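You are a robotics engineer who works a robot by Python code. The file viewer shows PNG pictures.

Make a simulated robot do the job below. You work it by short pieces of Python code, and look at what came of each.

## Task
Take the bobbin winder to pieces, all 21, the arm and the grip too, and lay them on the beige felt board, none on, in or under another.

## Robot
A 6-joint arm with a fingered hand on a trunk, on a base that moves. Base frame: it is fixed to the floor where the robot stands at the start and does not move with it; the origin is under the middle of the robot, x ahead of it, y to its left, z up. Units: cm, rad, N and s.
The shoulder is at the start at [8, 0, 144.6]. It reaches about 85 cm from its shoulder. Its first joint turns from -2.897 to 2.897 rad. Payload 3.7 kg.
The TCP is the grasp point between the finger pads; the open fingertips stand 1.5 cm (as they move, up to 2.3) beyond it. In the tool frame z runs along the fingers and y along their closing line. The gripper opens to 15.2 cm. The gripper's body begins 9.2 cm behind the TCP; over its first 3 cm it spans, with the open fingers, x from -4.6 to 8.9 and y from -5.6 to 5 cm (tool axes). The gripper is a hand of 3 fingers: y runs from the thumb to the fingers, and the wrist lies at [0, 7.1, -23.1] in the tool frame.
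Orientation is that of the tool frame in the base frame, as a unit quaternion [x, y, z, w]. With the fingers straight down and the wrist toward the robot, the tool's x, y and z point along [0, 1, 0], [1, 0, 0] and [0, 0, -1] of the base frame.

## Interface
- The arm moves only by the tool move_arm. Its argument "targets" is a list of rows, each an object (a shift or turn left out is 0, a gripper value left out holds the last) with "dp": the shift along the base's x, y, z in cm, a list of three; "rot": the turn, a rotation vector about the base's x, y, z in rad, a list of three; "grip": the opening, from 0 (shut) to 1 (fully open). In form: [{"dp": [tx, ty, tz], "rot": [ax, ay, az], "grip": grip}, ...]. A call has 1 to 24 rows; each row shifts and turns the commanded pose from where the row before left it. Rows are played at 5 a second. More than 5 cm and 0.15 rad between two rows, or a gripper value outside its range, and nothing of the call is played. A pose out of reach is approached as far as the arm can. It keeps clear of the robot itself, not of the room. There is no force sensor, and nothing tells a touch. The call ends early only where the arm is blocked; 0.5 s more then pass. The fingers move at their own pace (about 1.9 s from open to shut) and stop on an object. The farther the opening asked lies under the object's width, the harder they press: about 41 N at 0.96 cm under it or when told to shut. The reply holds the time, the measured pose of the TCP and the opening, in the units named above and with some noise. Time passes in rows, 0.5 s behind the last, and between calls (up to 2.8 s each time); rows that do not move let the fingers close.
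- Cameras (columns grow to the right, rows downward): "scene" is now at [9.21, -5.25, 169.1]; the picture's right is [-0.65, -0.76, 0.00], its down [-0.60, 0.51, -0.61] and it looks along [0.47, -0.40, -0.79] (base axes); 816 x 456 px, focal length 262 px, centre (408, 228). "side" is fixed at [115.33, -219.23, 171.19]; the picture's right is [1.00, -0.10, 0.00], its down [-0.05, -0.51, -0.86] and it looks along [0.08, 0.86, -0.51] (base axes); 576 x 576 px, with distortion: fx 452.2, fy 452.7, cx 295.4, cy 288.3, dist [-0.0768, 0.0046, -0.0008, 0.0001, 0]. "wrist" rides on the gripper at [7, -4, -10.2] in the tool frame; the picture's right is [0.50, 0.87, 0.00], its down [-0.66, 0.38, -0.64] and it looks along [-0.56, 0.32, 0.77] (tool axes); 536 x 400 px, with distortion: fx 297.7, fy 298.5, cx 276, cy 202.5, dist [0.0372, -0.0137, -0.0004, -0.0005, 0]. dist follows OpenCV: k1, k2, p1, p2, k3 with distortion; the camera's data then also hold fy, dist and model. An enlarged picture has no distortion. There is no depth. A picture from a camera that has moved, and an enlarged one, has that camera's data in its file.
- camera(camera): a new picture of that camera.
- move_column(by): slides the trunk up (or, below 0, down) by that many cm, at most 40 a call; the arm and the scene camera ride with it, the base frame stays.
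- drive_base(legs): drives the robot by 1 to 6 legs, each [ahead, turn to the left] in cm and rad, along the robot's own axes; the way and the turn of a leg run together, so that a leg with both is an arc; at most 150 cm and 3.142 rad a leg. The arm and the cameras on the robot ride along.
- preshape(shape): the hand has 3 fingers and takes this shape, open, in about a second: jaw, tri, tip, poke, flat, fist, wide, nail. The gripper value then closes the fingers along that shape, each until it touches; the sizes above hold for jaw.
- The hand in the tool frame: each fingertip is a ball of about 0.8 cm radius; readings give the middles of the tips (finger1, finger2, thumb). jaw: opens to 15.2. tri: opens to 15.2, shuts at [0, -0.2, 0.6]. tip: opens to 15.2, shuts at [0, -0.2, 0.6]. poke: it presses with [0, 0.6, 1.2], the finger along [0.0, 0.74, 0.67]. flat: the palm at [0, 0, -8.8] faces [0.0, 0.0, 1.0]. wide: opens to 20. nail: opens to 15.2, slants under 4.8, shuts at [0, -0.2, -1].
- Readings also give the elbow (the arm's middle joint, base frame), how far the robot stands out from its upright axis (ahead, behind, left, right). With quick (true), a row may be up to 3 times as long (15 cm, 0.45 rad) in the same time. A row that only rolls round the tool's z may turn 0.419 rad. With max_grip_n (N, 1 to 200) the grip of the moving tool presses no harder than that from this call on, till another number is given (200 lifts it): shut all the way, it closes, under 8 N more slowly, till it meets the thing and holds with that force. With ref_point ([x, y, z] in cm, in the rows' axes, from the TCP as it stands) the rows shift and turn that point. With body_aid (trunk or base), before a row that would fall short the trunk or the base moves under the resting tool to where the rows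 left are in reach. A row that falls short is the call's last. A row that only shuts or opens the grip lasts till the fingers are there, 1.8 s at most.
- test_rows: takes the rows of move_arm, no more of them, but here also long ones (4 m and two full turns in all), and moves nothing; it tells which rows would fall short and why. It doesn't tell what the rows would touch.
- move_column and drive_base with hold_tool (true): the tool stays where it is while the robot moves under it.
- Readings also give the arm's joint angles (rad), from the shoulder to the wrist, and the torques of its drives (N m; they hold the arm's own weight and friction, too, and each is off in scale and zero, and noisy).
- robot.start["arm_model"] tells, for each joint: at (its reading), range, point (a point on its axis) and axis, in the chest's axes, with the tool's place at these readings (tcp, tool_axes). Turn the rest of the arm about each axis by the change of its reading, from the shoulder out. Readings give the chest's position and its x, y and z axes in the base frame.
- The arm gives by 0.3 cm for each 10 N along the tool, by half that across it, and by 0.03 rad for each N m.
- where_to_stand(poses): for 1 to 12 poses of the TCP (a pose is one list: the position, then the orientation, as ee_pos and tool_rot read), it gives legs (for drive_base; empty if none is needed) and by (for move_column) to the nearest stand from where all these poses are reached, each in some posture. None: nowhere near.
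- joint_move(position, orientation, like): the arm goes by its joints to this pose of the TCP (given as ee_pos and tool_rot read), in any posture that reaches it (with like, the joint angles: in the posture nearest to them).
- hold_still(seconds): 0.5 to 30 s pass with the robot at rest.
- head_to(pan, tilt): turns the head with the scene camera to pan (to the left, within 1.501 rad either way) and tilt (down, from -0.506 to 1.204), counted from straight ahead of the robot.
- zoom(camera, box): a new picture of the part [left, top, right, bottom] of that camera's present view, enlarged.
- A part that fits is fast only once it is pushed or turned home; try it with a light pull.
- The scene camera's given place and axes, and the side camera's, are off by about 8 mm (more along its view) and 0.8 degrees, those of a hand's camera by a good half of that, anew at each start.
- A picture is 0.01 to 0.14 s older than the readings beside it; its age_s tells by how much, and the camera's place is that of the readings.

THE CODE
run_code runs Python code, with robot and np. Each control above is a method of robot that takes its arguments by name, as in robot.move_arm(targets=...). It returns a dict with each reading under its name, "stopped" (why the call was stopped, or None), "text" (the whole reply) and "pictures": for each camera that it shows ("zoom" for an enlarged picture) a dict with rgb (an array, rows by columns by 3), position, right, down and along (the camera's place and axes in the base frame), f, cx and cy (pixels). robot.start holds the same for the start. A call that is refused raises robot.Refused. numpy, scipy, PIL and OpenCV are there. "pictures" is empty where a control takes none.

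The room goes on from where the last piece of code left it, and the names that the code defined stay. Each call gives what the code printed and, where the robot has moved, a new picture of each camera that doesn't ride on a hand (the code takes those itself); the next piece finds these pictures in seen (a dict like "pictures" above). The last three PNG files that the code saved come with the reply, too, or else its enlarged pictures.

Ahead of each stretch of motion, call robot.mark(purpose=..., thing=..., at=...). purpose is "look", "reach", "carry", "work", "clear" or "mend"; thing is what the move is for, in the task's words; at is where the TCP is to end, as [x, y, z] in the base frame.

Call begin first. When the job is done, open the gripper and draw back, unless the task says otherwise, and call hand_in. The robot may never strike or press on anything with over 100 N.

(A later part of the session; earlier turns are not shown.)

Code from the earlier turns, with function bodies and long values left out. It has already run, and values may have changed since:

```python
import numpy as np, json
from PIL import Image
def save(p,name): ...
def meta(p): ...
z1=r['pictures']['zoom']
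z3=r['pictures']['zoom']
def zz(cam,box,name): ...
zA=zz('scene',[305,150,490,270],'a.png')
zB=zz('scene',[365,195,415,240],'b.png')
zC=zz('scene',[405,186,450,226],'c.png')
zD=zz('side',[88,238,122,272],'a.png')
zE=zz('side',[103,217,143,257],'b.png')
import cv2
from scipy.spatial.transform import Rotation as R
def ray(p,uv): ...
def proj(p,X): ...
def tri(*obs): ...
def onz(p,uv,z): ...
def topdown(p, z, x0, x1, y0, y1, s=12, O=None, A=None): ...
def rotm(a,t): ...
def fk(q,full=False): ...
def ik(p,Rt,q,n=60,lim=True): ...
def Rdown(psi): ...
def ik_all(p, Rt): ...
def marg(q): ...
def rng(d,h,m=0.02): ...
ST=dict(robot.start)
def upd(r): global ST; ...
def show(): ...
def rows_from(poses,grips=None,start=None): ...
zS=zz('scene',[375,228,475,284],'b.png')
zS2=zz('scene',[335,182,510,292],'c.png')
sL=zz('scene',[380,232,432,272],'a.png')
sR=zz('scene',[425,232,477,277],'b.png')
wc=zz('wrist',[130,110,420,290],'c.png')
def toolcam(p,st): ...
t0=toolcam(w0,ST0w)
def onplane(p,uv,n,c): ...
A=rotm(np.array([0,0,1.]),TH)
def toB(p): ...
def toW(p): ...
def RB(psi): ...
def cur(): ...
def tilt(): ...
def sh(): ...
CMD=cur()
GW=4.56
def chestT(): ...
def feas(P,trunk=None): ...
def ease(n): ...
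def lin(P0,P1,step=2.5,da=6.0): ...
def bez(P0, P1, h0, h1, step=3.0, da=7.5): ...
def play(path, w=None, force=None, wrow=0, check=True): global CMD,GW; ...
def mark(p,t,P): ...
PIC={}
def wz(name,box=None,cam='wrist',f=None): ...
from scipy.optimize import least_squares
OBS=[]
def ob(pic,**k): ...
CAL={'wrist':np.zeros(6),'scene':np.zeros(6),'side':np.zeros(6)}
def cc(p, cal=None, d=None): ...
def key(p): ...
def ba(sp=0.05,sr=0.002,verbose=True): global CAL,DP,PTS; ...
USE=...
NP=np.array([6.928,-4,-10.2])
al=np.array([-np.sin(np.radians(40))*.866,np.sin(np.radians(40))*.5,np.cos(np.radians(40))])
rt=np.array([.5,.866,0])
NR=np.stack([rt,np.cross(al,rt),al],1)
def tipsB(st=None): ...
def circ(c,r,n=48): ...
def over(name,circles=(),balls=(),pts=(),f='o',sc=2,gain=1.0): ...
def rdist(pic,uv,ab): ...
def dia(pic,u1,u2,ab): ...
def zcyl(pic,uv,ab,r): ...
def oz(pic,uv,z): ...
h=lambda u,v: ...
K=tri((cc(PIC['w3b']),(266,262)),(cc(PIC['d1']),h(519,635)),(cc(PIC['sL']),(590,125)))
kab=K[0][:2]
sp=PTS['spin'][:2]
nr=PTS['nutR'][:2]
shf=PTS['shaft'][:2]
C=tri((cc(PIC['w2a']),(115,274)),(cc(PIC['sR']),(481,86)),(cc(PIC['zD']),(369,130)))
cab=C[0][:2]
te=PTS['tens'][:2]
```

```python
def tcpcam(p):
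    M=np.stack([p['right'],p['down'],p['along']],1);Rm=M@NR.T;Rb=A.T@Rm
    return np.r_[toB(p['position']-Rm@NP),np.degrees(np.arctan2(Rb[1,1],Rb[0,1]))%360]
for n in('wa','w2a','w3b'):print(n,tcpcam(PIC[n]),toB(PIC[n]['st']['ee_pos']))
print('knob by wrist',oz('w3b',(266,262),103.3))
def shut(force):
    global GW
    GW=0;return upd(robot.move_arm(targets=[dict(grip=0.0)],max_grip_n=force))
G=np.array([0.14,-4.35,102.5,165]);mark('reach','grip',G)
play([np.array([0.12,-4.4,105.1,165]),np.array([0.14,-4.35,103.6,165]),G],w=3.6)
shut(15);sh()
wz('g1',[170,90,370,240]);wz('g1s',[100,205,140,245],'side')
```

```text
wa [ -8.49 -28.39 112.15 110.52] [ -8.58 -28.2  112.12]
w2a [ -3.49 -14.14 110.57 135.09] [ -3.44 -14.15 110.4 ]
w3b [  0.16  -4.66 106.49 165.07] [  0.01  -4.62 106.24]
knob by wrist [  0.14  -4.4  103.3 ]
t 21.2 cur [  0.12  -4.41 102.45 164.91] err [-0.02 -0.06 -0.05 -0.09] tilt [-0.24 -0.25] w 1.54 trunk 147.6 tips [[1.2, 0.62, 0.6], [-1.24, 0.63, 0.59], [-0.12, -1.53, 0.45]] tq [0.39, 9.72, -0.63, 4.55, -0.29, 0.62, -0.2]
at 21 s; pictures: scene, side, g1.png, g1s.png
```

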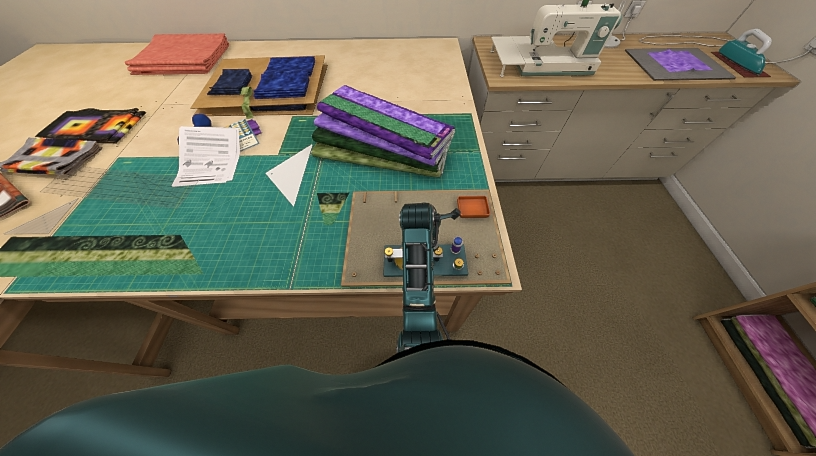

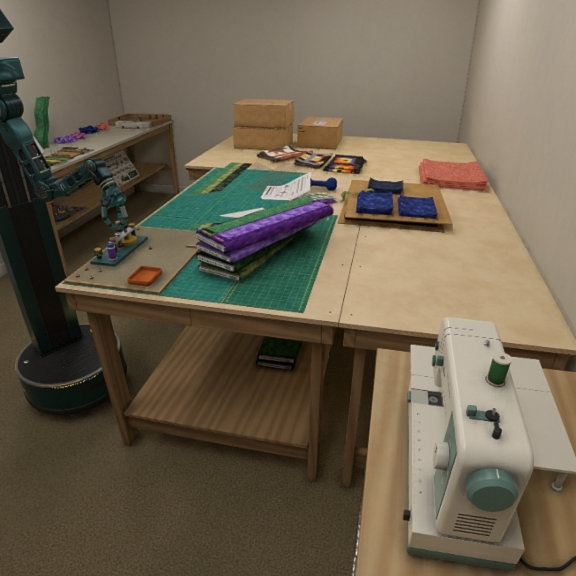

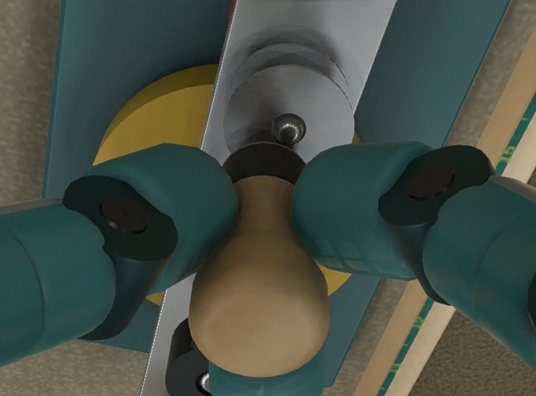

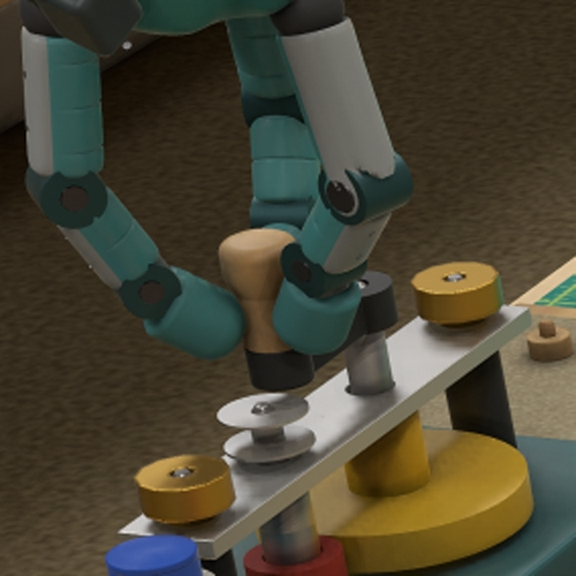

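```python
mark('work','grip',CMD+[0,0,2.5,0])
play(lin(CMD,CMD+[0,0,0.8,0],0.27));sh()
wz('g2',[170,90,370,240]);wz('g2s',[100,205,140,245],'side')
```

```text
t 22.4 cur [  0.25  -4.36 103.37 164.91] err [ 0.11 -0.01  0.07 -0.09] tilt [-0.16 -0.33] w 1.49 trunk 147.61 tips [[1.2, 0.62, 0.6], [-1.24, 0.63, 0.59], [-0.01, -1.36, 0.46]] tq [0.18, 9.38, -0.68, 4.02, -0.17, 0.52, -0.17]
at 22 s; pictures: scene, side, g2.png, g2s.png
```

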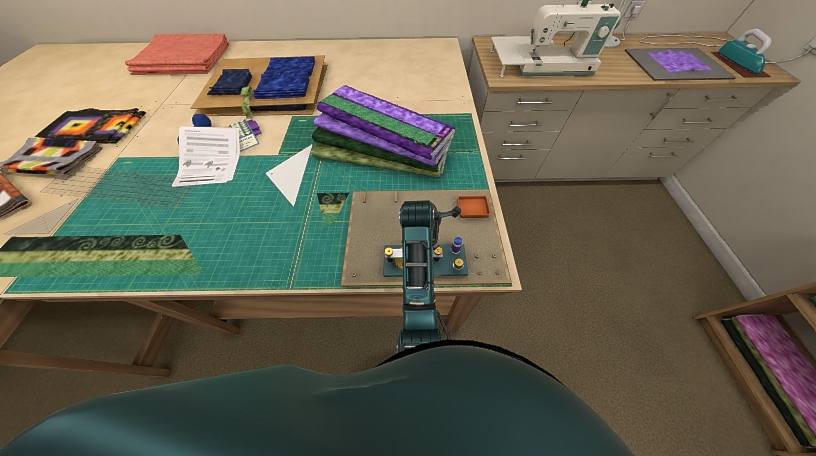

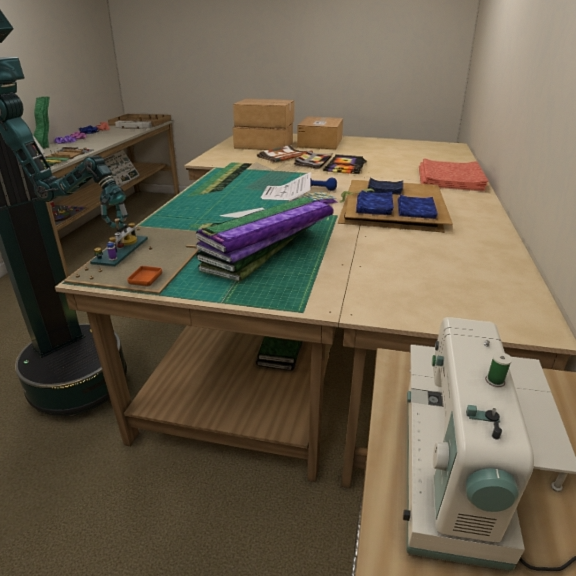

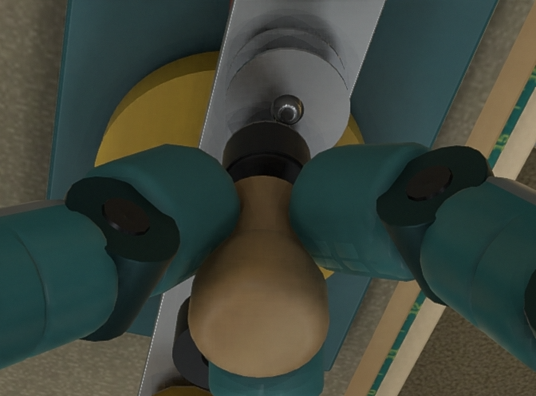

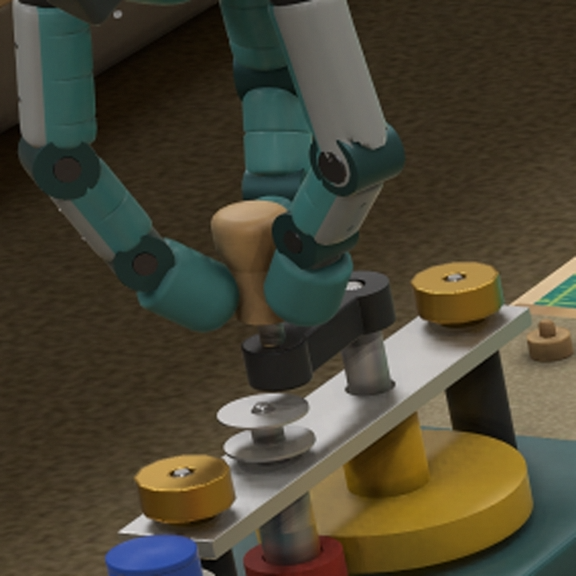

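```python
FZ=91.08
T=np.array([9,18,FZ+1.9-0.03,170]);mark('carry','grip',T)
up=lin(CMD,CMD+[0,0,2.0,0],1.0);H=T+[0,0,1.2,0]
path=up+bez(up[-1],H,4,9,3.0)
print(min(feas(P) for P in path+[T]));print(np.array(path))
play(path);sh()
wz('g3');wz('g3z',[170,60,370,240]);wz('g3s',[120,215,170,255],'side')
```

```text
0.06656026959161654
[[  0.14  -4.35 104.3  165.  ]
 [  0.14  -4.35 105.3  165.  ]
 [  1.02  -2.12 106.54 165.5 ]
 [  2.11   0.62 106.33 166.11]
 [  3.18   3.32 105.75 166.72]
 [  4.23   5.96 104.92 167.31]
 [  5.25   8.54 103.88 167.88]
 [  6.24  11.03 102.63 168.44]
 [  7.18  13.4  101.12 168.97]
 [  8.03  15.55  99.28 169.45]
 [  8.71  17.27  96.97 169.84]
 [  9.    18.    94.15 170.  ]]
t 25.3 cur [  8.93  17.89  94.07 170.1 ] err [-0.07 -0.11 -0.08  0.1 ] tilt [-0.08 -0.09] w 1.48 trunk 147.6 tips [[1.25, 0.78, 0.49], [-1.24, 0.63, 0.59], [0.04, -1.49, 0.55]] tq [0.16, 14.3, -0.57, 4.63, -0.39, 0.3, -0.18]
at 25 s; pictures: scene, side, g3.png, g3z.png, g3s.png
```

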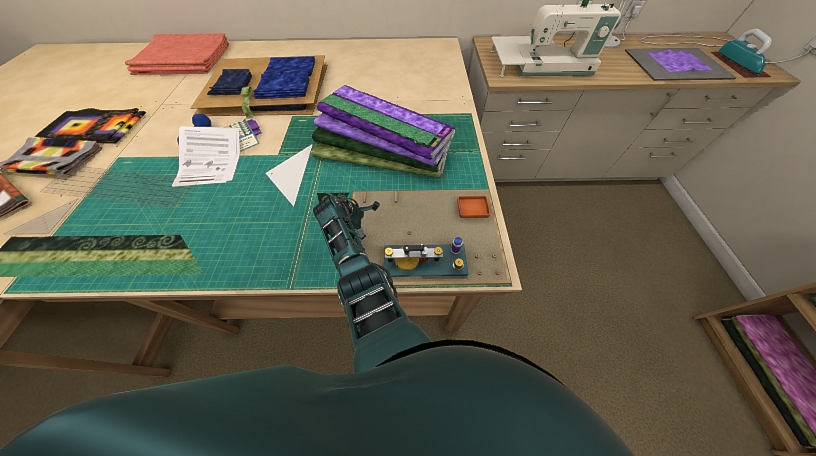

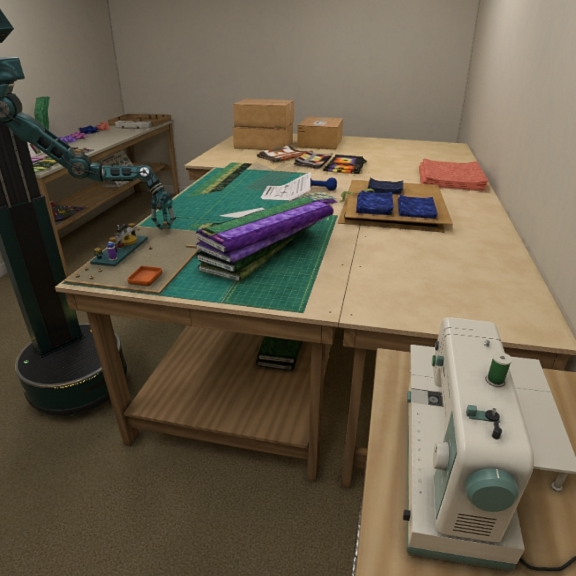

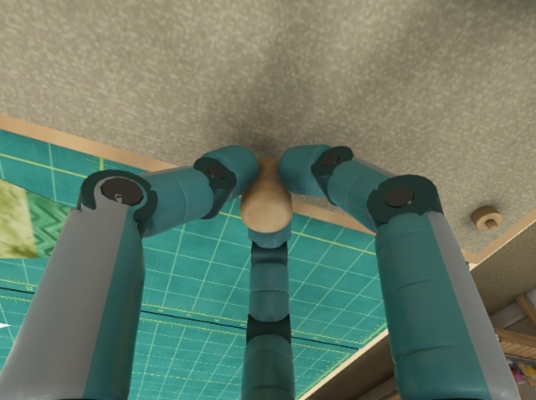

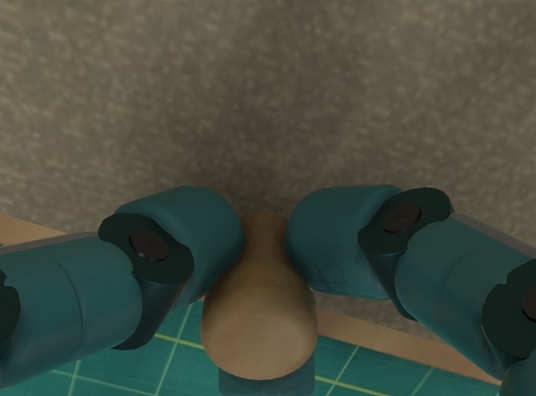

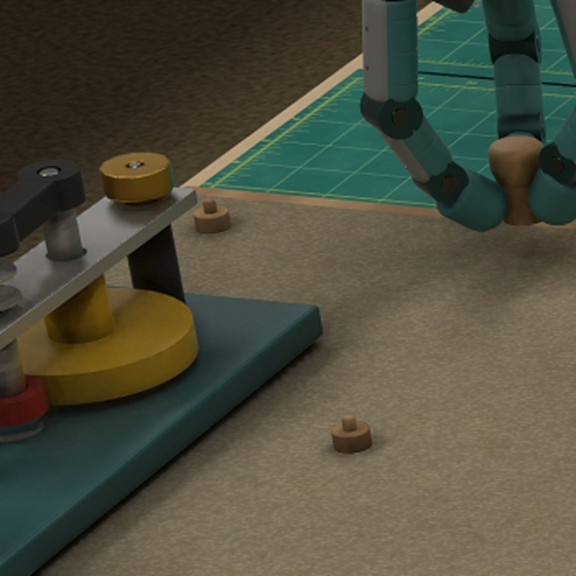

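```python
wz('g3p',[440,180,536,252]);wz('s4',[380,232,445,270],'scene');wz('d4',[100,215,140,255],'side')
```

```text
at 25 s; pictures: g3p.png, s4.png, d4.png
```

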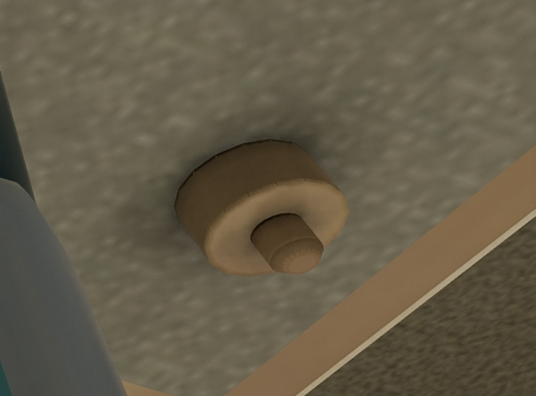

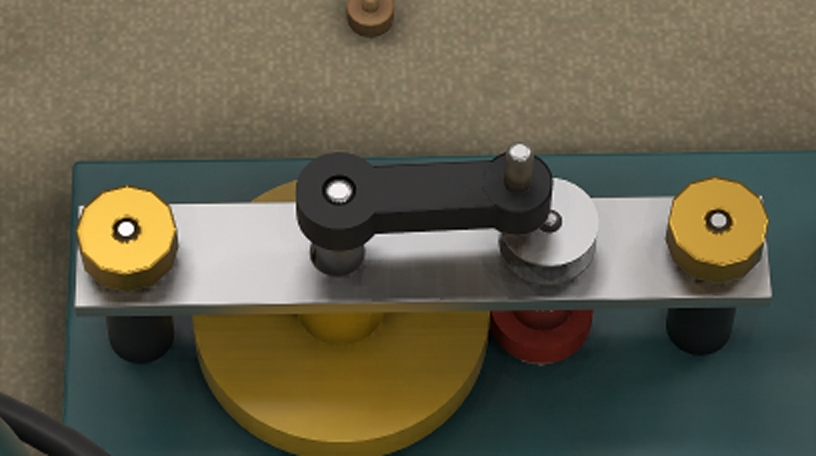

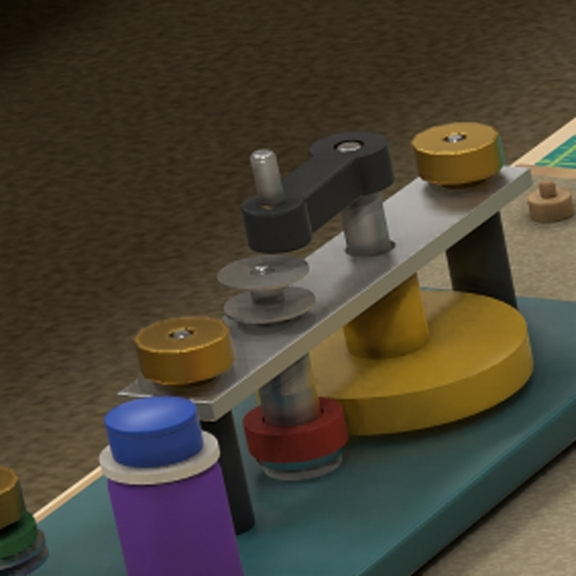

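```python
ob('g3p',p2=(298,260));ob('g3s',p2=(209,204),p1=(349,419));ob('d4',spin=(262,270),nutL=(455,138),nutR=(181,335),shaft=(348,147))
ba(sp=0.08,sr=0.0015)
p2=PTS['p2'];print(dia('g3p',(177,215),(315,165),p2[:2]),zcyl('g3p',(238,148),p2[:2],.69),zcyl('g3p',(258,188),p2[:2],.69))
print('pin',tri((cc(PIC['s4']),(520,152)),(cc(PIC['d4']),(262,155))))
print(tcpcam(PIC['g3']),cur(),CMD)
```

```text
cost 43.112527111658764 rms 0.4792396648022894 tips [-0.09 -0.77  0.25 -0.2 ]
wrist [ 0.11 -0.11 -0.2 ] [-0.28  0.69 -0.43]
scene [ 0.01 -0.45  1.06] [ 0.28 -0.19  0.17]
side [-0.12 -0.05 -0.48] [ 0.31  0.03 -0.04]
scene [ 0.01 -0.    0.  ] [-0.    0.01  0.02]
scene [-0.    0.01  0.02] [ 0.01 -0.02 -0.02]
scene [ 0.01 -0.01 -0.03] [-0.  0. -0.]
wrist [-0.02  0.07  0.02] [ 0.02 -0.02  0.09]
wrist [ 0.04 -0.01 -0.01] [ 0.02  0.01 -0.02]
wrist [-0.08 -0.08  0.02] [-0.02  0.03  0.01]
wrist [ 0.04  0.03 -0.03] [ 0.   -0.02 -0.02]
{'nutL': [0.1, 5.58, 98.88], 'nutR': [0.06, -9.7, 98.92], 'p1': [11.07, -0.93, 92.28], 'p2': [-4.36, 17.11, 92.24], 'p3': [1.48, -23.45, 92.39], 'p4': [1.48, -29.24, 92.39], 'p5': [-4.49, -23.46, 92.34], 'p6': [-4.5, -29.22, 92.38], 'shaft': [0.08, 0.08, 100.75], 'spin': [0.07, -5.35, 99.08], 'tens': [-3.07, -16.1, 96.86]}
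dia 1.36 off 0.06 z 91.25 91.19 91.78
pin (array([  0.24,  -4.45, 102.3 ]), array([0.02, 0.02]))
[  9.05  17.79  94.25 170.23] [  8.93  17.89  94.07 170.1 ] [  9.    18.    94.15 170.  ]
at 25 s; pictures: none, as the robot has not moved
```

```python
FZ=91.25
T=np.array([9,18,92.95,170])
play([T+[0,0,0.6,0],T+[0,0,0.2,0],T]);sh()
wz('g4s',[140,205,180,245],'side')
mark('clear','grip',T+[0,0,4,0])
play([T],w=3.9)
G=np.array([0.08,0.08,100.9,150]);H=G+[0,0,2.6,0]
up=lin(CMD,CMD+[0,0,3.6,0],1.8);play_path=up+bez(up[-1],H,8,3,3.5)
mark('reach','arm',G)
play(play_path);sh()
wz('a1',[170,60,370,240]);wz('a1s',[100,200,180,250],'side')
```

```text
t 26.4 cur [  8.89  17.88  92.87 170.1 ] err [-0.11 -0.12 -0.08  0.1 ] tilt [-0.08 -0.09] w 1.55 trunk 147.6 tips [[1.25, 0.78, 0.49], [-1.24, 0.63, 0.59], [0.04, -1.49, 0.55]] tq [0.17, 15.39, -0.66, 4.2, -0.49, 0.41, -0.15]
t 30.1 cur [ -0.01   0.05 103.43 150.24] err [-0.09 -0.03 -0.07  0.24] tilt [-0.04 -0.32] w 3.89 trunk 147.6 tips [[2.36, 1.4, 0.58], [-2.38, 1.39, 0.58], [-0.02, -2.79, 0.59]] tq [-0.19, 10.59, -0.7, 3.84, -0.45, 0.33, -0.2]
at 30 s; pictures: scene, side, g4s.png, a1.png, a1s.png
```

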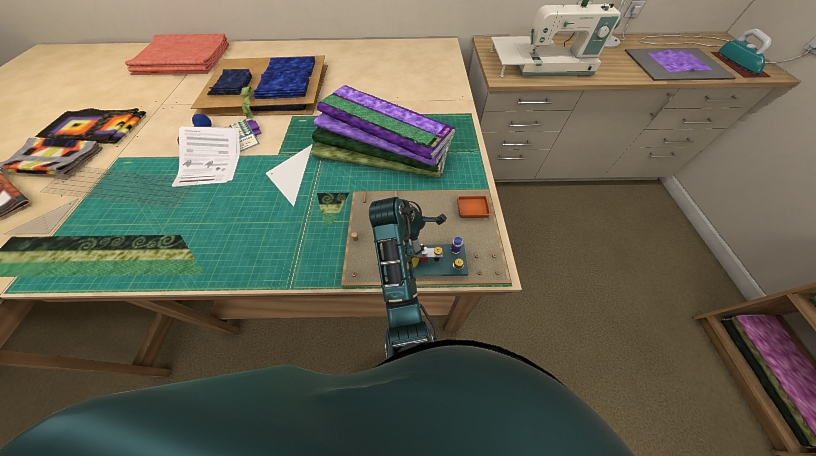

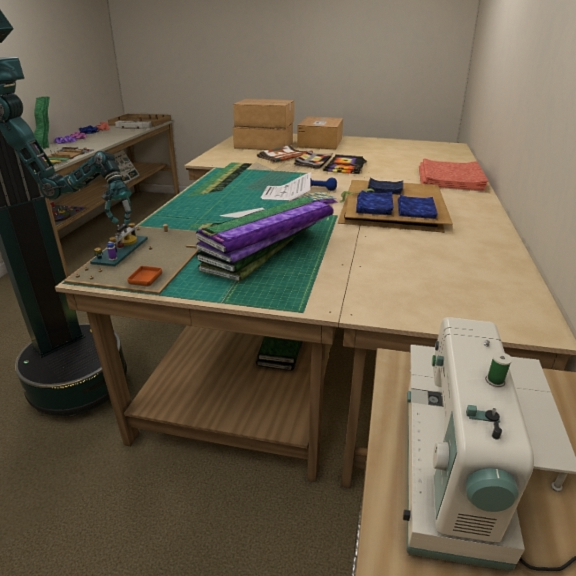

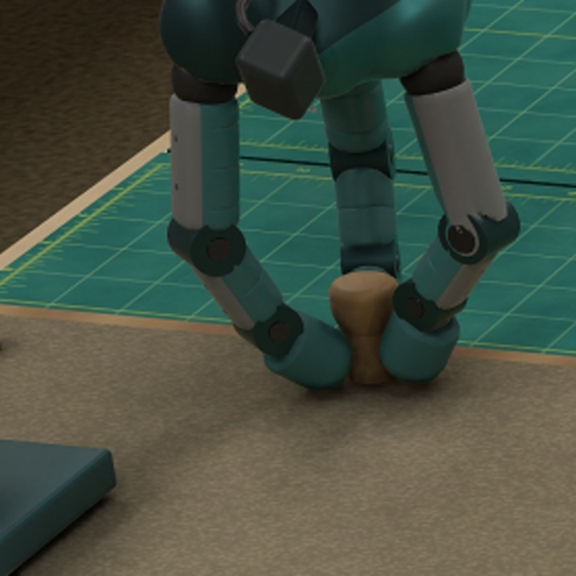

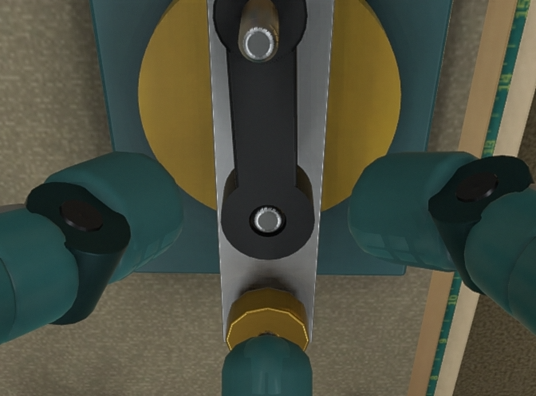

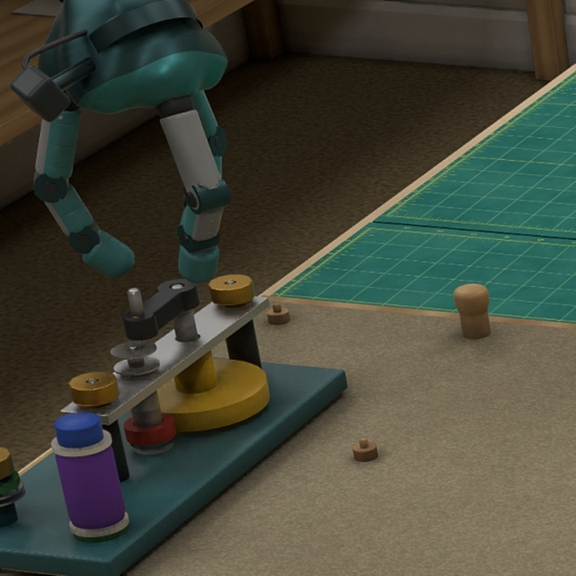

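```python
X=oz('a1',(267,219),100.75);print(X,tcpcam(PIC['a1']));ob('a1',shaft=(267,219))
G=np.array([0.08,0.08,100.95,150])
play([G+[0,0,1.1,0],G],w=3.6)
shut(20);sh()
mark('work','arm',G+[0,0,2,0])
play(lin(CMD,CMD+[0,0,0.9,0],0.3));sh()
wz('a2',[170,60,370,240]);wz('a2s',[100,210,145,255],'side')
```

```text
[  0.2   -0.01 100.75] [  0.15  -0.08 103.61 150.22]
t 33.0 cur [  0.02   0.06 100.94 150.35] err [-0.06 -0.02 -0.01  0.35] tilt [-0.05 -0.48] w 1.73 trunk 147.6 tips [[1.25, 0.8, 0.62], [-1.47, 0.71, 0.49], [0.0, -1.5, 0.67]] tq [0.34, 11.39, -0.6, 5.14, -0.57, 0.63, -0.2]
t 34.6 cur [ -0.06   0.09 101.77 150.35] err [-0.14  0.01 -0.08  0.35] tilt [ 0.04 -0.41] w 1.73 trunk 147.6 tips [[1.25, 0.8, 0.62], [-1.47, 0.71, 0.49], [0.07, -1.47, 0.53]] tq [-0.03, 9.69, -0.76, 4.54, -0.42, 0.37, -0.16]
at 35 s; pictures: scene, side, a2.png, a2s.png
```

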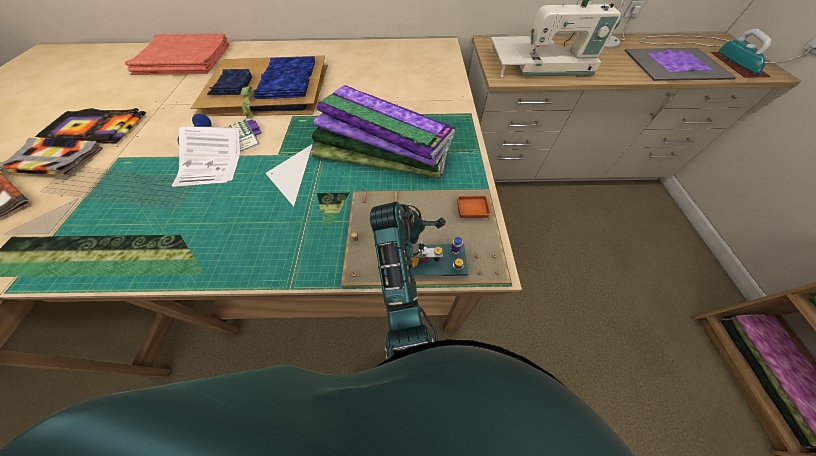

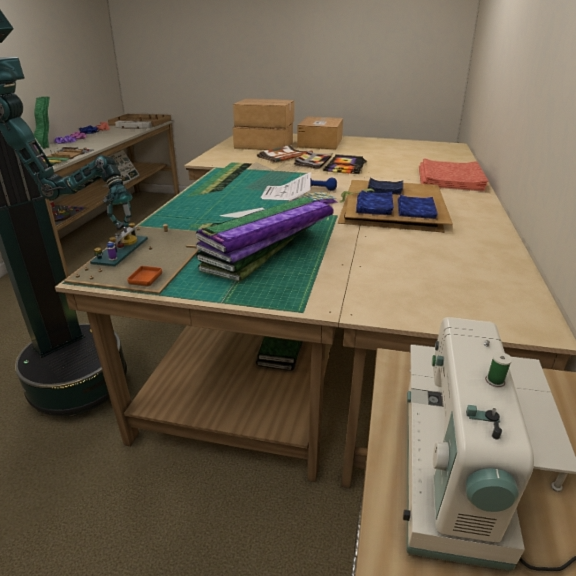

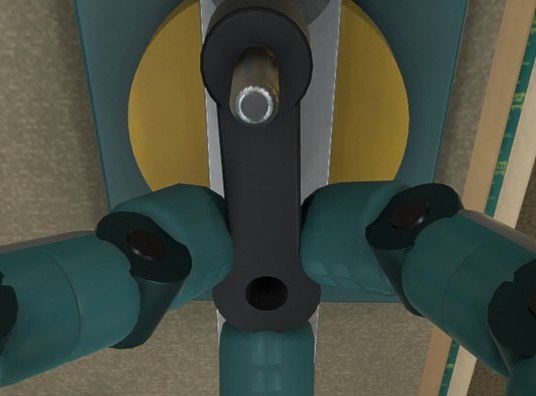

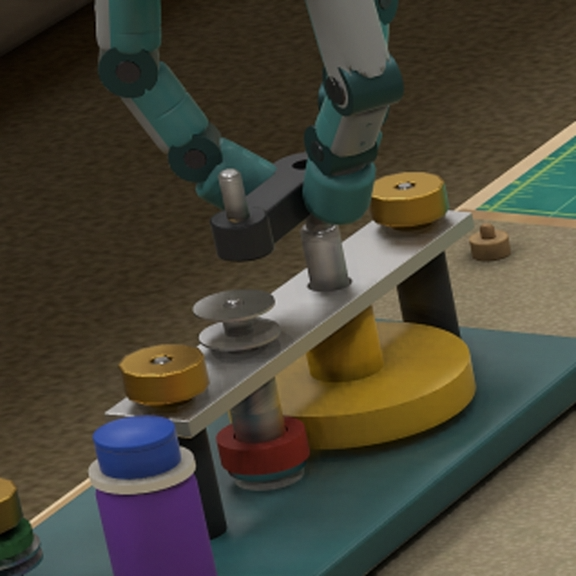

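```python
OB={'grip':(9,18,1.1,94.5),'nutL':(0.1,5.58,1.3,98.9),'nutR':(0.06,-9.7,1.3,98.9),'shaft':(0.08,0.08,0.65,100.75),'bobbin':(0.07,-5.35,1.28,99.1),'spool':(3.13,-16.1,1.55,99.5),'tens':(-3.07,-16.1,1.6,96.85),'wheel':(0.08,0.08,4.0,94.3)}
for n in('p1','p2','p3','p4','p5','p6'):OB[n]=(PTS[n][0],PTS[n][1],0.7,92.3)
for i,b in enumerate(np.linspace(-9.5,5.6,11)):OB['bridge%d'%i]=(0.07,b,1.7,97.5)
def fingerpts(P,w):
    r0=w/2+0.8;ch=np.array([[r0,-0.6,0.8],[r0+1.75,0.7,1.1],[r0+3.3-0.12*w,3.9,1.15],[3.5,9.2,1.1]]);out=[]
    S=np.concatenate([np.linspace(ch[i],ch[i+1],5) for i in range(3)])
    for da in(60,180,-60):
        t=np.radians(P[3]+da);out.append(np.stack([P[0]+S[:,0]*np.cos(t),P[1]+S[:,0]*np.sin(t),P[2]+S[:,1],S[:,2]],1))
    t=np.radians(P[3]+120);out.append([[P[0]+8.3*np.cos(t),P[1]+8.3*np.sin(t),P[2]+10.8,2.2]])
    return np.concatenate(out)
def clear(path,w,skip=(),held=None):
    # least gap between fingers (and a held cylinder: radius, depth under TCP) and the things
    res={}
    pp=[path[0]]
    for Q in path[1:]:pp+=lin(pp[-1],Q,0.5,3)
    for P in pp:
        F=fingerpts(P,w)
        for n,(a,b,r,z) in OB.items():
            if any(n.startswith(s) for s in skip):continue
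            dr=np.hypot(F[:,0]-a,F[:,1]-b)-r;dz=F[:,2]-z
            g=(np.hypot(np.maximum(dr,0),np.maximum(dz,0))-F[:,3]).min()
            if held:g=min(g,max(np.hypot(P[0]-a,P[1]-b)-r-held[0],P[2]-held[1]-z))
            res[n]=min(res.get(n,99),g)
    return [(k,round(float(v),2)) for k,v in sorted(res.items(),key=lambda t:t[1])[:4]]
def down(T,h=1.2):return [T+[0,0,h*0.45,0],T+[0,0,h*0.13,0],T]
T=np.array([9.5,9.8,92.66,150]);H=T+[0,0,1.3,0]
up=lin(CMD,CMD+[0,0,1.2,0],1.2);path=up+bez(up[-1],H,3,11,3.0)+down(T)
print(clear(path,2,held=(1.2,1.4)),clear([T],3.5))
mark('carry','arm',T);play(path);sh()
mark('clear','arm',T+[0,0,4,0]);play([T],w=3.5)
OB['arm']=(9.5,9.8,1.15,92.4);OB['arm2']=(9.6,5.3,0.9,94.0)
G=np.array([0.07,-5.35,99.0,150]);H=G+[0,0,3,0]
up=lin(CMD,CMD+[0,0,3.6,0],1.8);path=up+bez(up[-1],H,11,5,3.5);print(clear(path,4.2,skip=('arm',)))
mark('reach','bobbin',G)
play(path,w=4.2,wrow=2);sh()
wz('b1',[170,60,370,240]);wz('b1s',[100,200,180,250],'side')
```

```text
[('shaft', 0.9), ('grip', 1.75), ('bridge10', 2.66), ('nutL', 2.91)] [('grip', 1.19), ('bridge10', 2.11), ('nutL', 2.48), ('bridge9', 2.75)]
t 36.9 cur [  9.46   9.73  92.76 150.35] err [-0.04 -0.07  0.1   0.35] tilt [-0.05 -0.48] w 1.74 trunk 147.61 tips [[1.25, 0.8, 0.62], [-1.47, 0.71, 0.49], [0.09, -1.52, 0.62]] tq [0.46, 13.99, -0.63, 3.87, -0.54, 0.43, -0.07]
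[('shaft', 0.69), ('grip', 1.47), ('bridge10', 1.97), ('bobbin', 2.01)]
t 40.7 cur [  0.1   -5.43 101.79 149.99] err [ 0.03 -0.08 -0.21 -0.01] tilt [ 0.05 -0.25] w 4.07 trunk 147.61 tips [[2.53, 1.46, 0.64], [-2.55, 1.5, 0.67], [-0.04, -3.04, 0.66]] tq [-0.08, 10.46, -0.61, 4.76, -0.35, 0.42, -0.17]
at 41 s; pictures: scene, side, b1.png, b1s.png
```

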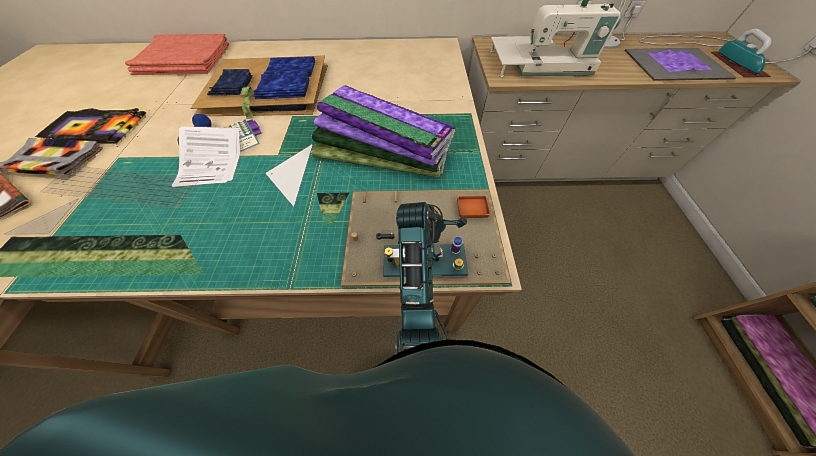

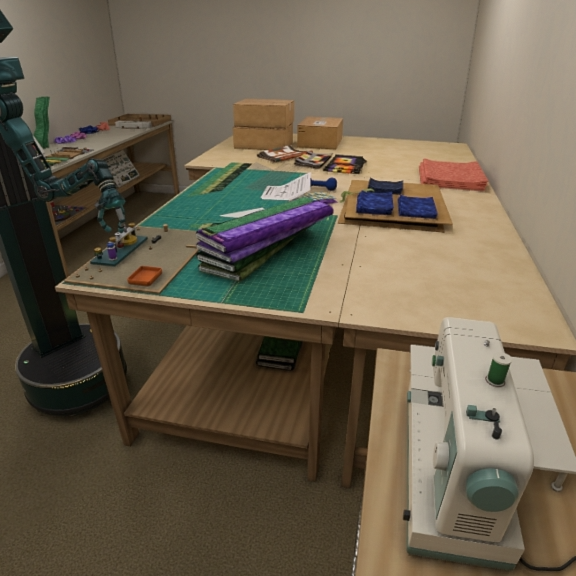

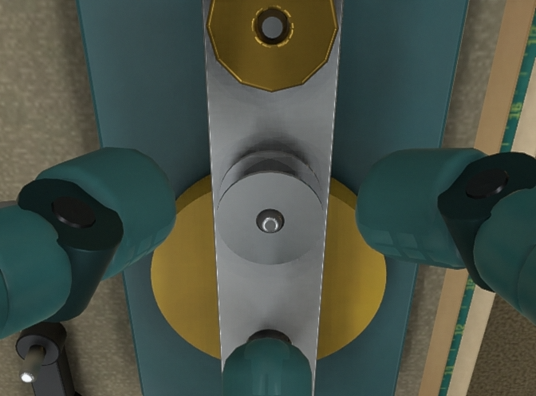

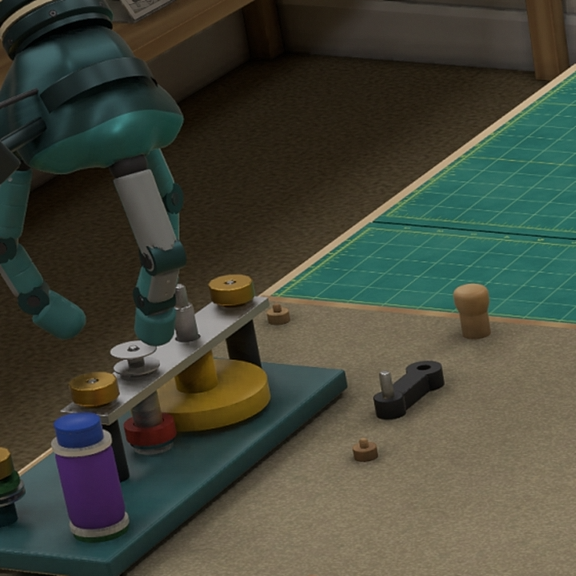

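```python
print(oz('b1',(270,218),99.02),oz('b1',(272,27),98.9),tcpcam(PIC['b1']))
ob('b1',nutR=(272,27),spin=(270,222))
for ps in range(110,150,5):print(ps,clear([np.array([0.07,-5.35,99.1,ps])],3.4,skip=('bridge','bobbin')))
wz('b1d',[102,222,132,252],'side');over('b1d',circles=[((0.07,-5.35,99.02),1.28),((0.07,-5.35,97.95),1.28),((0.06,-9.7,98.88),1.3),((0.06,-9.7,97.88),1.3),((0.08,0.08,97.5),.7)],balls=tipsB(),f='a',gain=1.5)
```

```text
[ 0.04 -5.54 99.02] [ 0.01 -9.79 98.9 ] [  0.06  -5.63 101.96 149.96]
110 [('nutR', -0.51), ('shaft', 1.73), ('wheel', 3.4), ('spool', 4.06)]
115 [('nutR', -0.27), ('shaft', 1.34), ('wheel', 3.4), ('spool', 4.14)]
120 [('nutR', 0.0), ('shaft', 0.95), ('wheel', 3.4), ('spool', 4.28)]
125 [('nutR', 0.29), ('shaft', 0.56), ('wheel', 3.4), ('spool', 4.47)]
130 [('shaft', 0.17), ('nutR', 0.57), ('wheel', 3.4), ('nutL', 4.68)]
135 [('shaft', -0.2), ('nutR', 0.87), ('wheel', 3.4), ('nutL', 4.5)]
140 [('shaft', -0.52), ('nutR', 1.15), ('wheel', 3.4), ('nutL', 4.37)]
145 [('shaft', -0.77), ('nutR', 1.42), ('wheel', 3.4), ('nutL', 4.28)]
at 41 s; pictures: b1d.png, a.png
```

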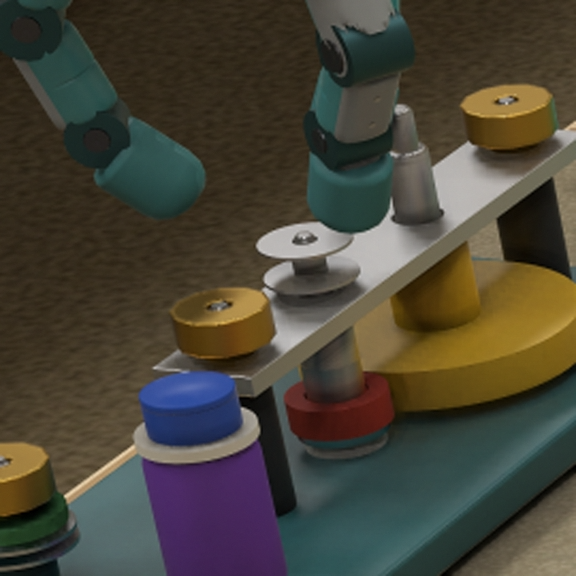

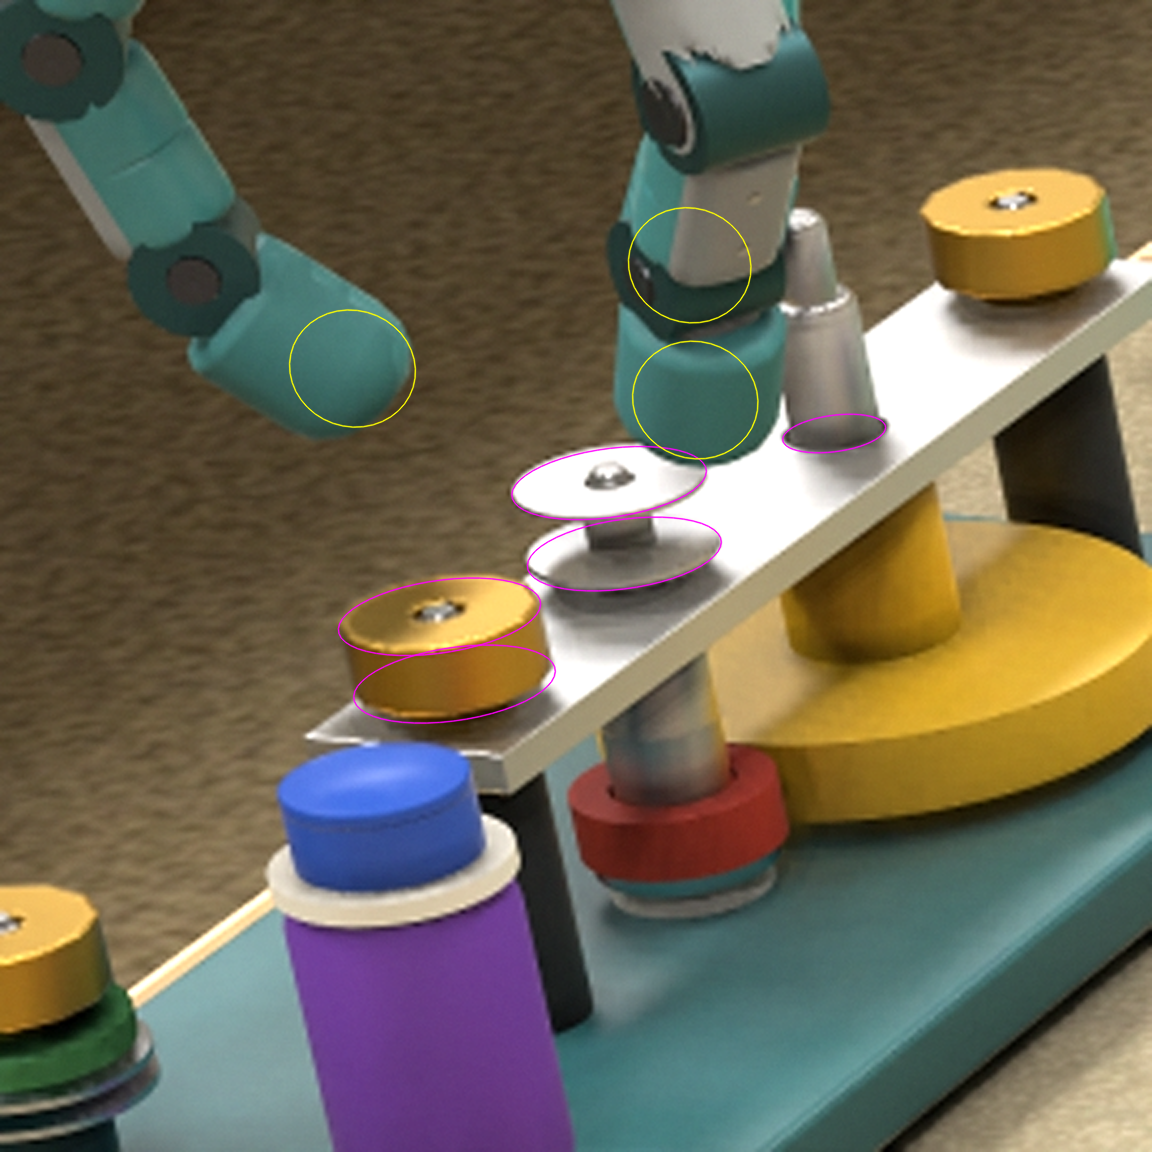

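```python
G=np.array([0.07,-5.33,99.15,128])
path=[np.array([0.07,-5.35,101.75,143]),np.array([0.07,-5.34,101.3,136]),np.array([0.07,-5.33,100.6,130]),np.array([0.07,-5.33,99.7,128]),G]
print(clear([CMD]+path,3.5,skip=('bridge','bobbin')))
play(path,w=3.5);shut(12);sh()
mark('work','bobbin',G+[0,0,2,0])
play(lin(CMD,CMD+[0,0,1.0,0],0.34));sh()
wz('b2',[170,60,370,240]);wz('b2s',[100,210,145,255],'side')
```

```text
[('shaft', 0.3), ('nutR', 0.48), ('wheel', 3.45), ('spool', 4.6)]
t 43.2 cur [  0.06  -5.37  99.21 128.15] err [-0.01 -0.04  0.06  0.15] tilt [0.26 0.  ] w 0.93 trunk 147.61 tips [[1.53, 0.92, 0.66], [-1.08, 0.71, 0.63], [-0.07, -1.38, 0.71]] tq [-0.04, 9.09, -0.81, 3.7, -0.47, 0.07, -0.28]
t 44.3 cur [  0.04  -5.49 100.05 128.15] err [-0.03 -0.16 -0.1   0.15] tilt [ 0.15 -0.05] w 0.97 trunk 147.52 tips [[1.63, 0.9, 0.67], [-0.98, 0.5, 0.65], [0.01, -1.07, 0.53]] tq [0.24, 9.86, -0.83, 4.13, -0.69, -0.15, -0.39]
at 44 s; pictures: scene, side, b2.png, b2s.png
```

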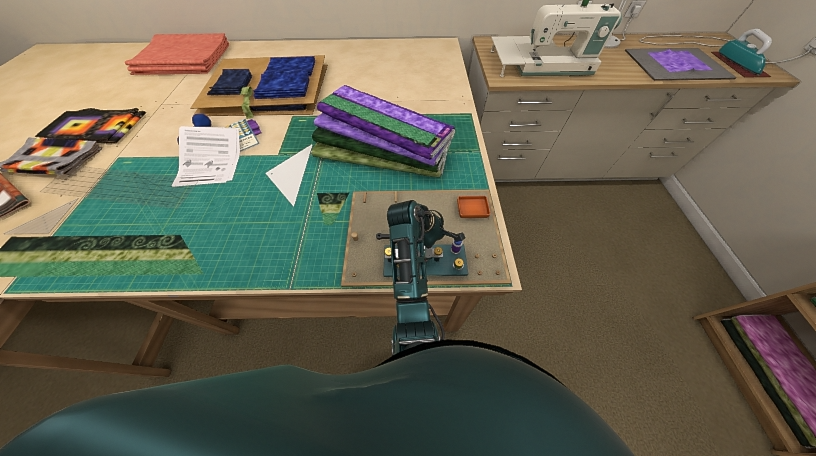

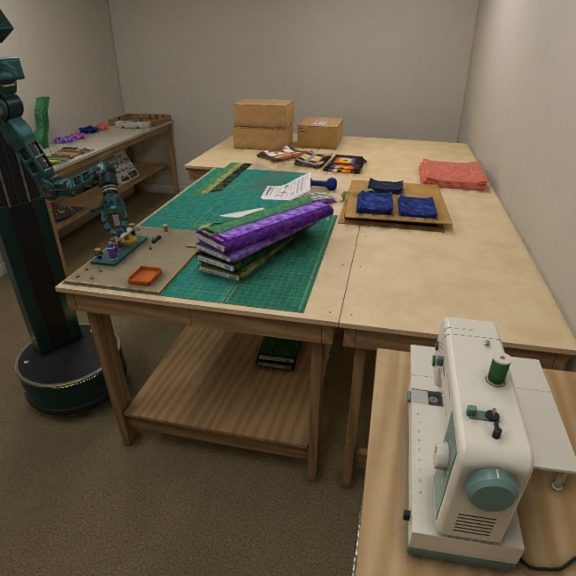

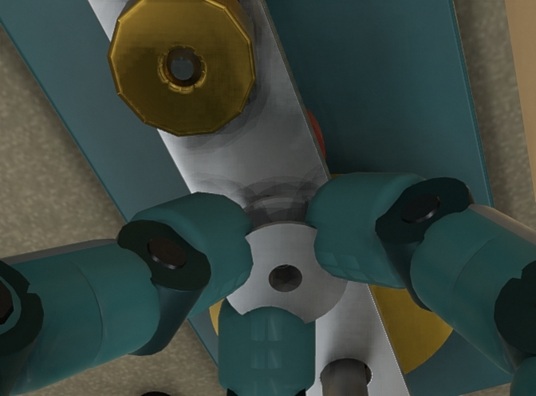

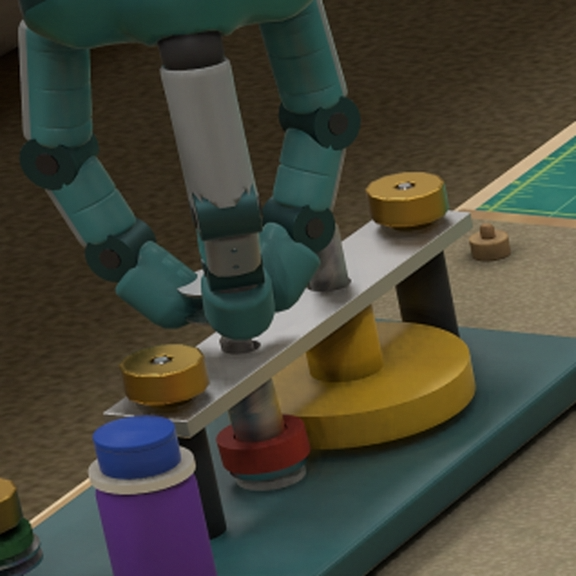

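```python
del OB['bobbin'];OB['spin']=(0.07,-5.35,0.3,99.1)
T=np.array([2.3,17.3,92.7,165]);H=T+[0,0,1.3,0]
up=lin(CMD,CMD+[0,0,2.4,0],1.2);path=up+bez(up[-1],H,4,12,3.0)
print(clear(path+[T],1.5,held=(1.5,1.4),skip=('spin',)),clear([T],3.6))
mark('carry','bobbin',T);play(path);sh()
wz('b3',[170,60,370,240]);wz('b3s',[125,205,170,250],'side')
```

```text
[('grip', 1.17), ('shaft', 1.29), ('nutR', 1.57), ('bridge0', 2.45)] [('grip', 0.63), ('p2', 2.95), ('nutL', 4.17), ('arm', 4.88)]
t 47.5 cur [  2.29  17.2   93.92 164.91] err [-0.01 -0.1  -0.08 -0.09] tilt [ 0.09 -0.57] w 0.97 trunk 147.52 tips [[1.63, 0.9, 0.67], [-0.88, 0.5, 0.6], [0.01, -1.07, 0.53]] tq [0.34, 11.76, -0.59, 4.81, -0.47, 0.26, -0.18]
at 48 s; pictures: scene, side, b3.png, b3s.png
```

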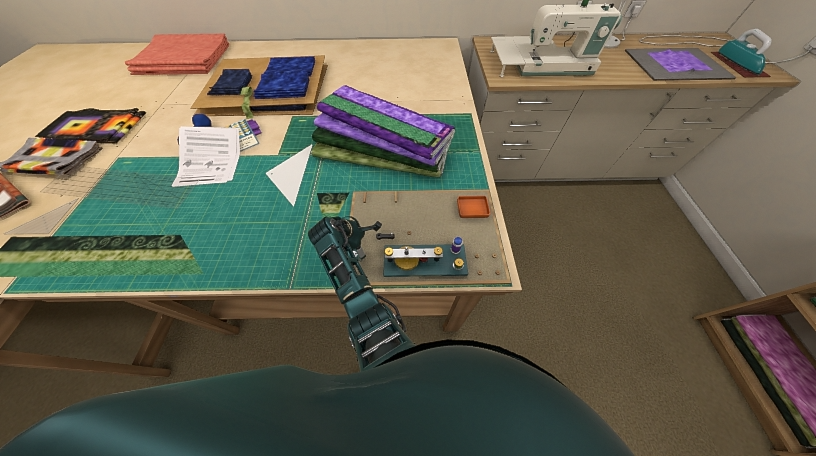

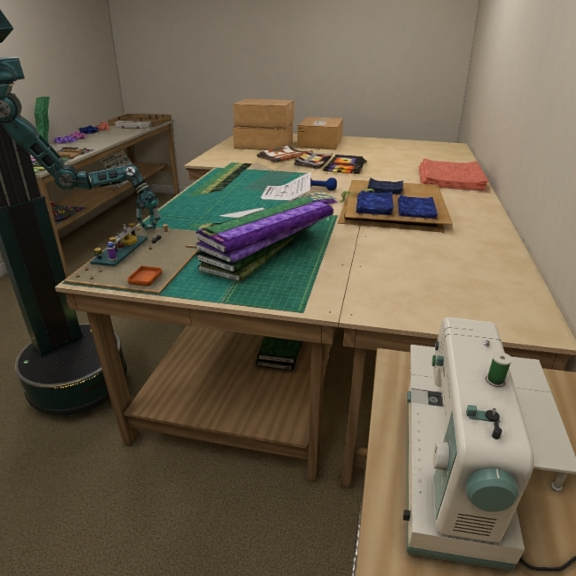

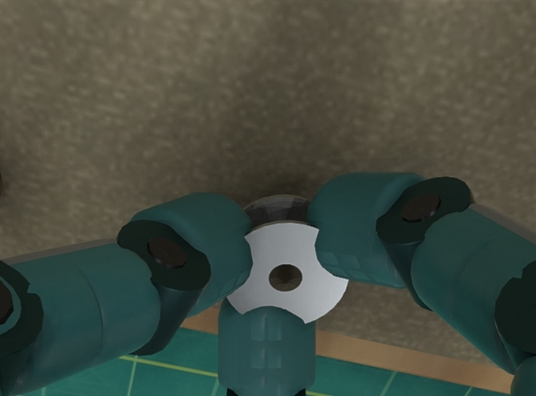

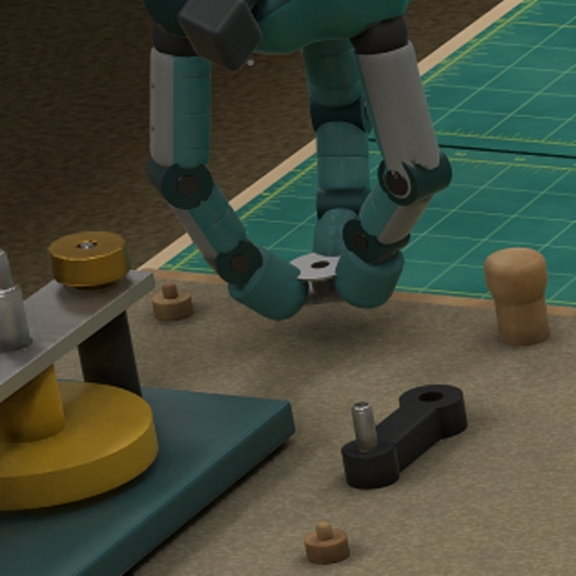

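```python
play(down(T));
mark('clear','bobbin',T+[0,0,4,0]);play([T,T,T],w=[1.8,2.7,3.7]);sh()
OB['bobbin']=(2.3,17.3,1.3,92.5)
G=np.array([0.1,5.58,99.08,106]);H=G+[0,0,2.2,0]
up=[CMD+[0,0,1.3,0],CMD+[0,0,3.2,0]];path=up+bez(up[-1],H,8,4,3.0,8);print(clear(path,3.7,skip=('bobbin',)),feas(G))
for ps in (95,100,105,110):print(ps,clear([np.r_[G[:3],ps]],3.3,skip=('bridge','nutL')))
mark('reach','left nut',G)
play(path);sh()
wz('n1',[170,60,370,240]);wz('n1s',[110,200,175,255],'side')
```

```text
t 50.5 cur [  2.26  17.22  92.89 164.91] err [-0.04 -0.08  0.19 -0.09] tilt [ 0.09 -0.57] w 3.92 trunk 147.5 tips [[2.78, 1.57, 0.64], [-2.51, 1.46, 0.57], [0.06, -2.8, 0.66]] tq [0.26, 11.6, -0.66, 3.62, -0.23, 0.29, -0.12]
[('shaft', 0.56), ('grip', 0.87), ('nutL', 1.43), ('bridge8', 2.38)] 0.1636759201550413
95 [('shaft', -0.65), ('wheel', 3.38), ('spin', 5.19), ('arm2', 7.04)]
100 [('shaft', -0.42), ('wheel', 3.38), ('spin', 5.28), ('arm2', 7.27)]
105 [('shaft', -0.1), ('wheel', 3.38), ('spin', 5.43), ('arm2', 7.5)]
110 [('shaft', 0.25), ('wheel', 3.38), ('spin', 5.62), ('arm2', 7.72)]
t 53.3 cur [ -0.01   5.5  101.22 105.91] err [-0.11 -0.08 -0.06 -0.09] tilt [-0.08 -0.14] w 3.48 trunk 147.45 tips [[2.31, 1.25, 0.56], [-2.27, 1.3, 0.67], [0.06, -2.59, 0.68]] tq [-0.1, 12.28, -0.55, 3.83, -0.65, 0.03, -0.22]
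at 53 s; pictures: scene, side, n1.png, n1s.png
```

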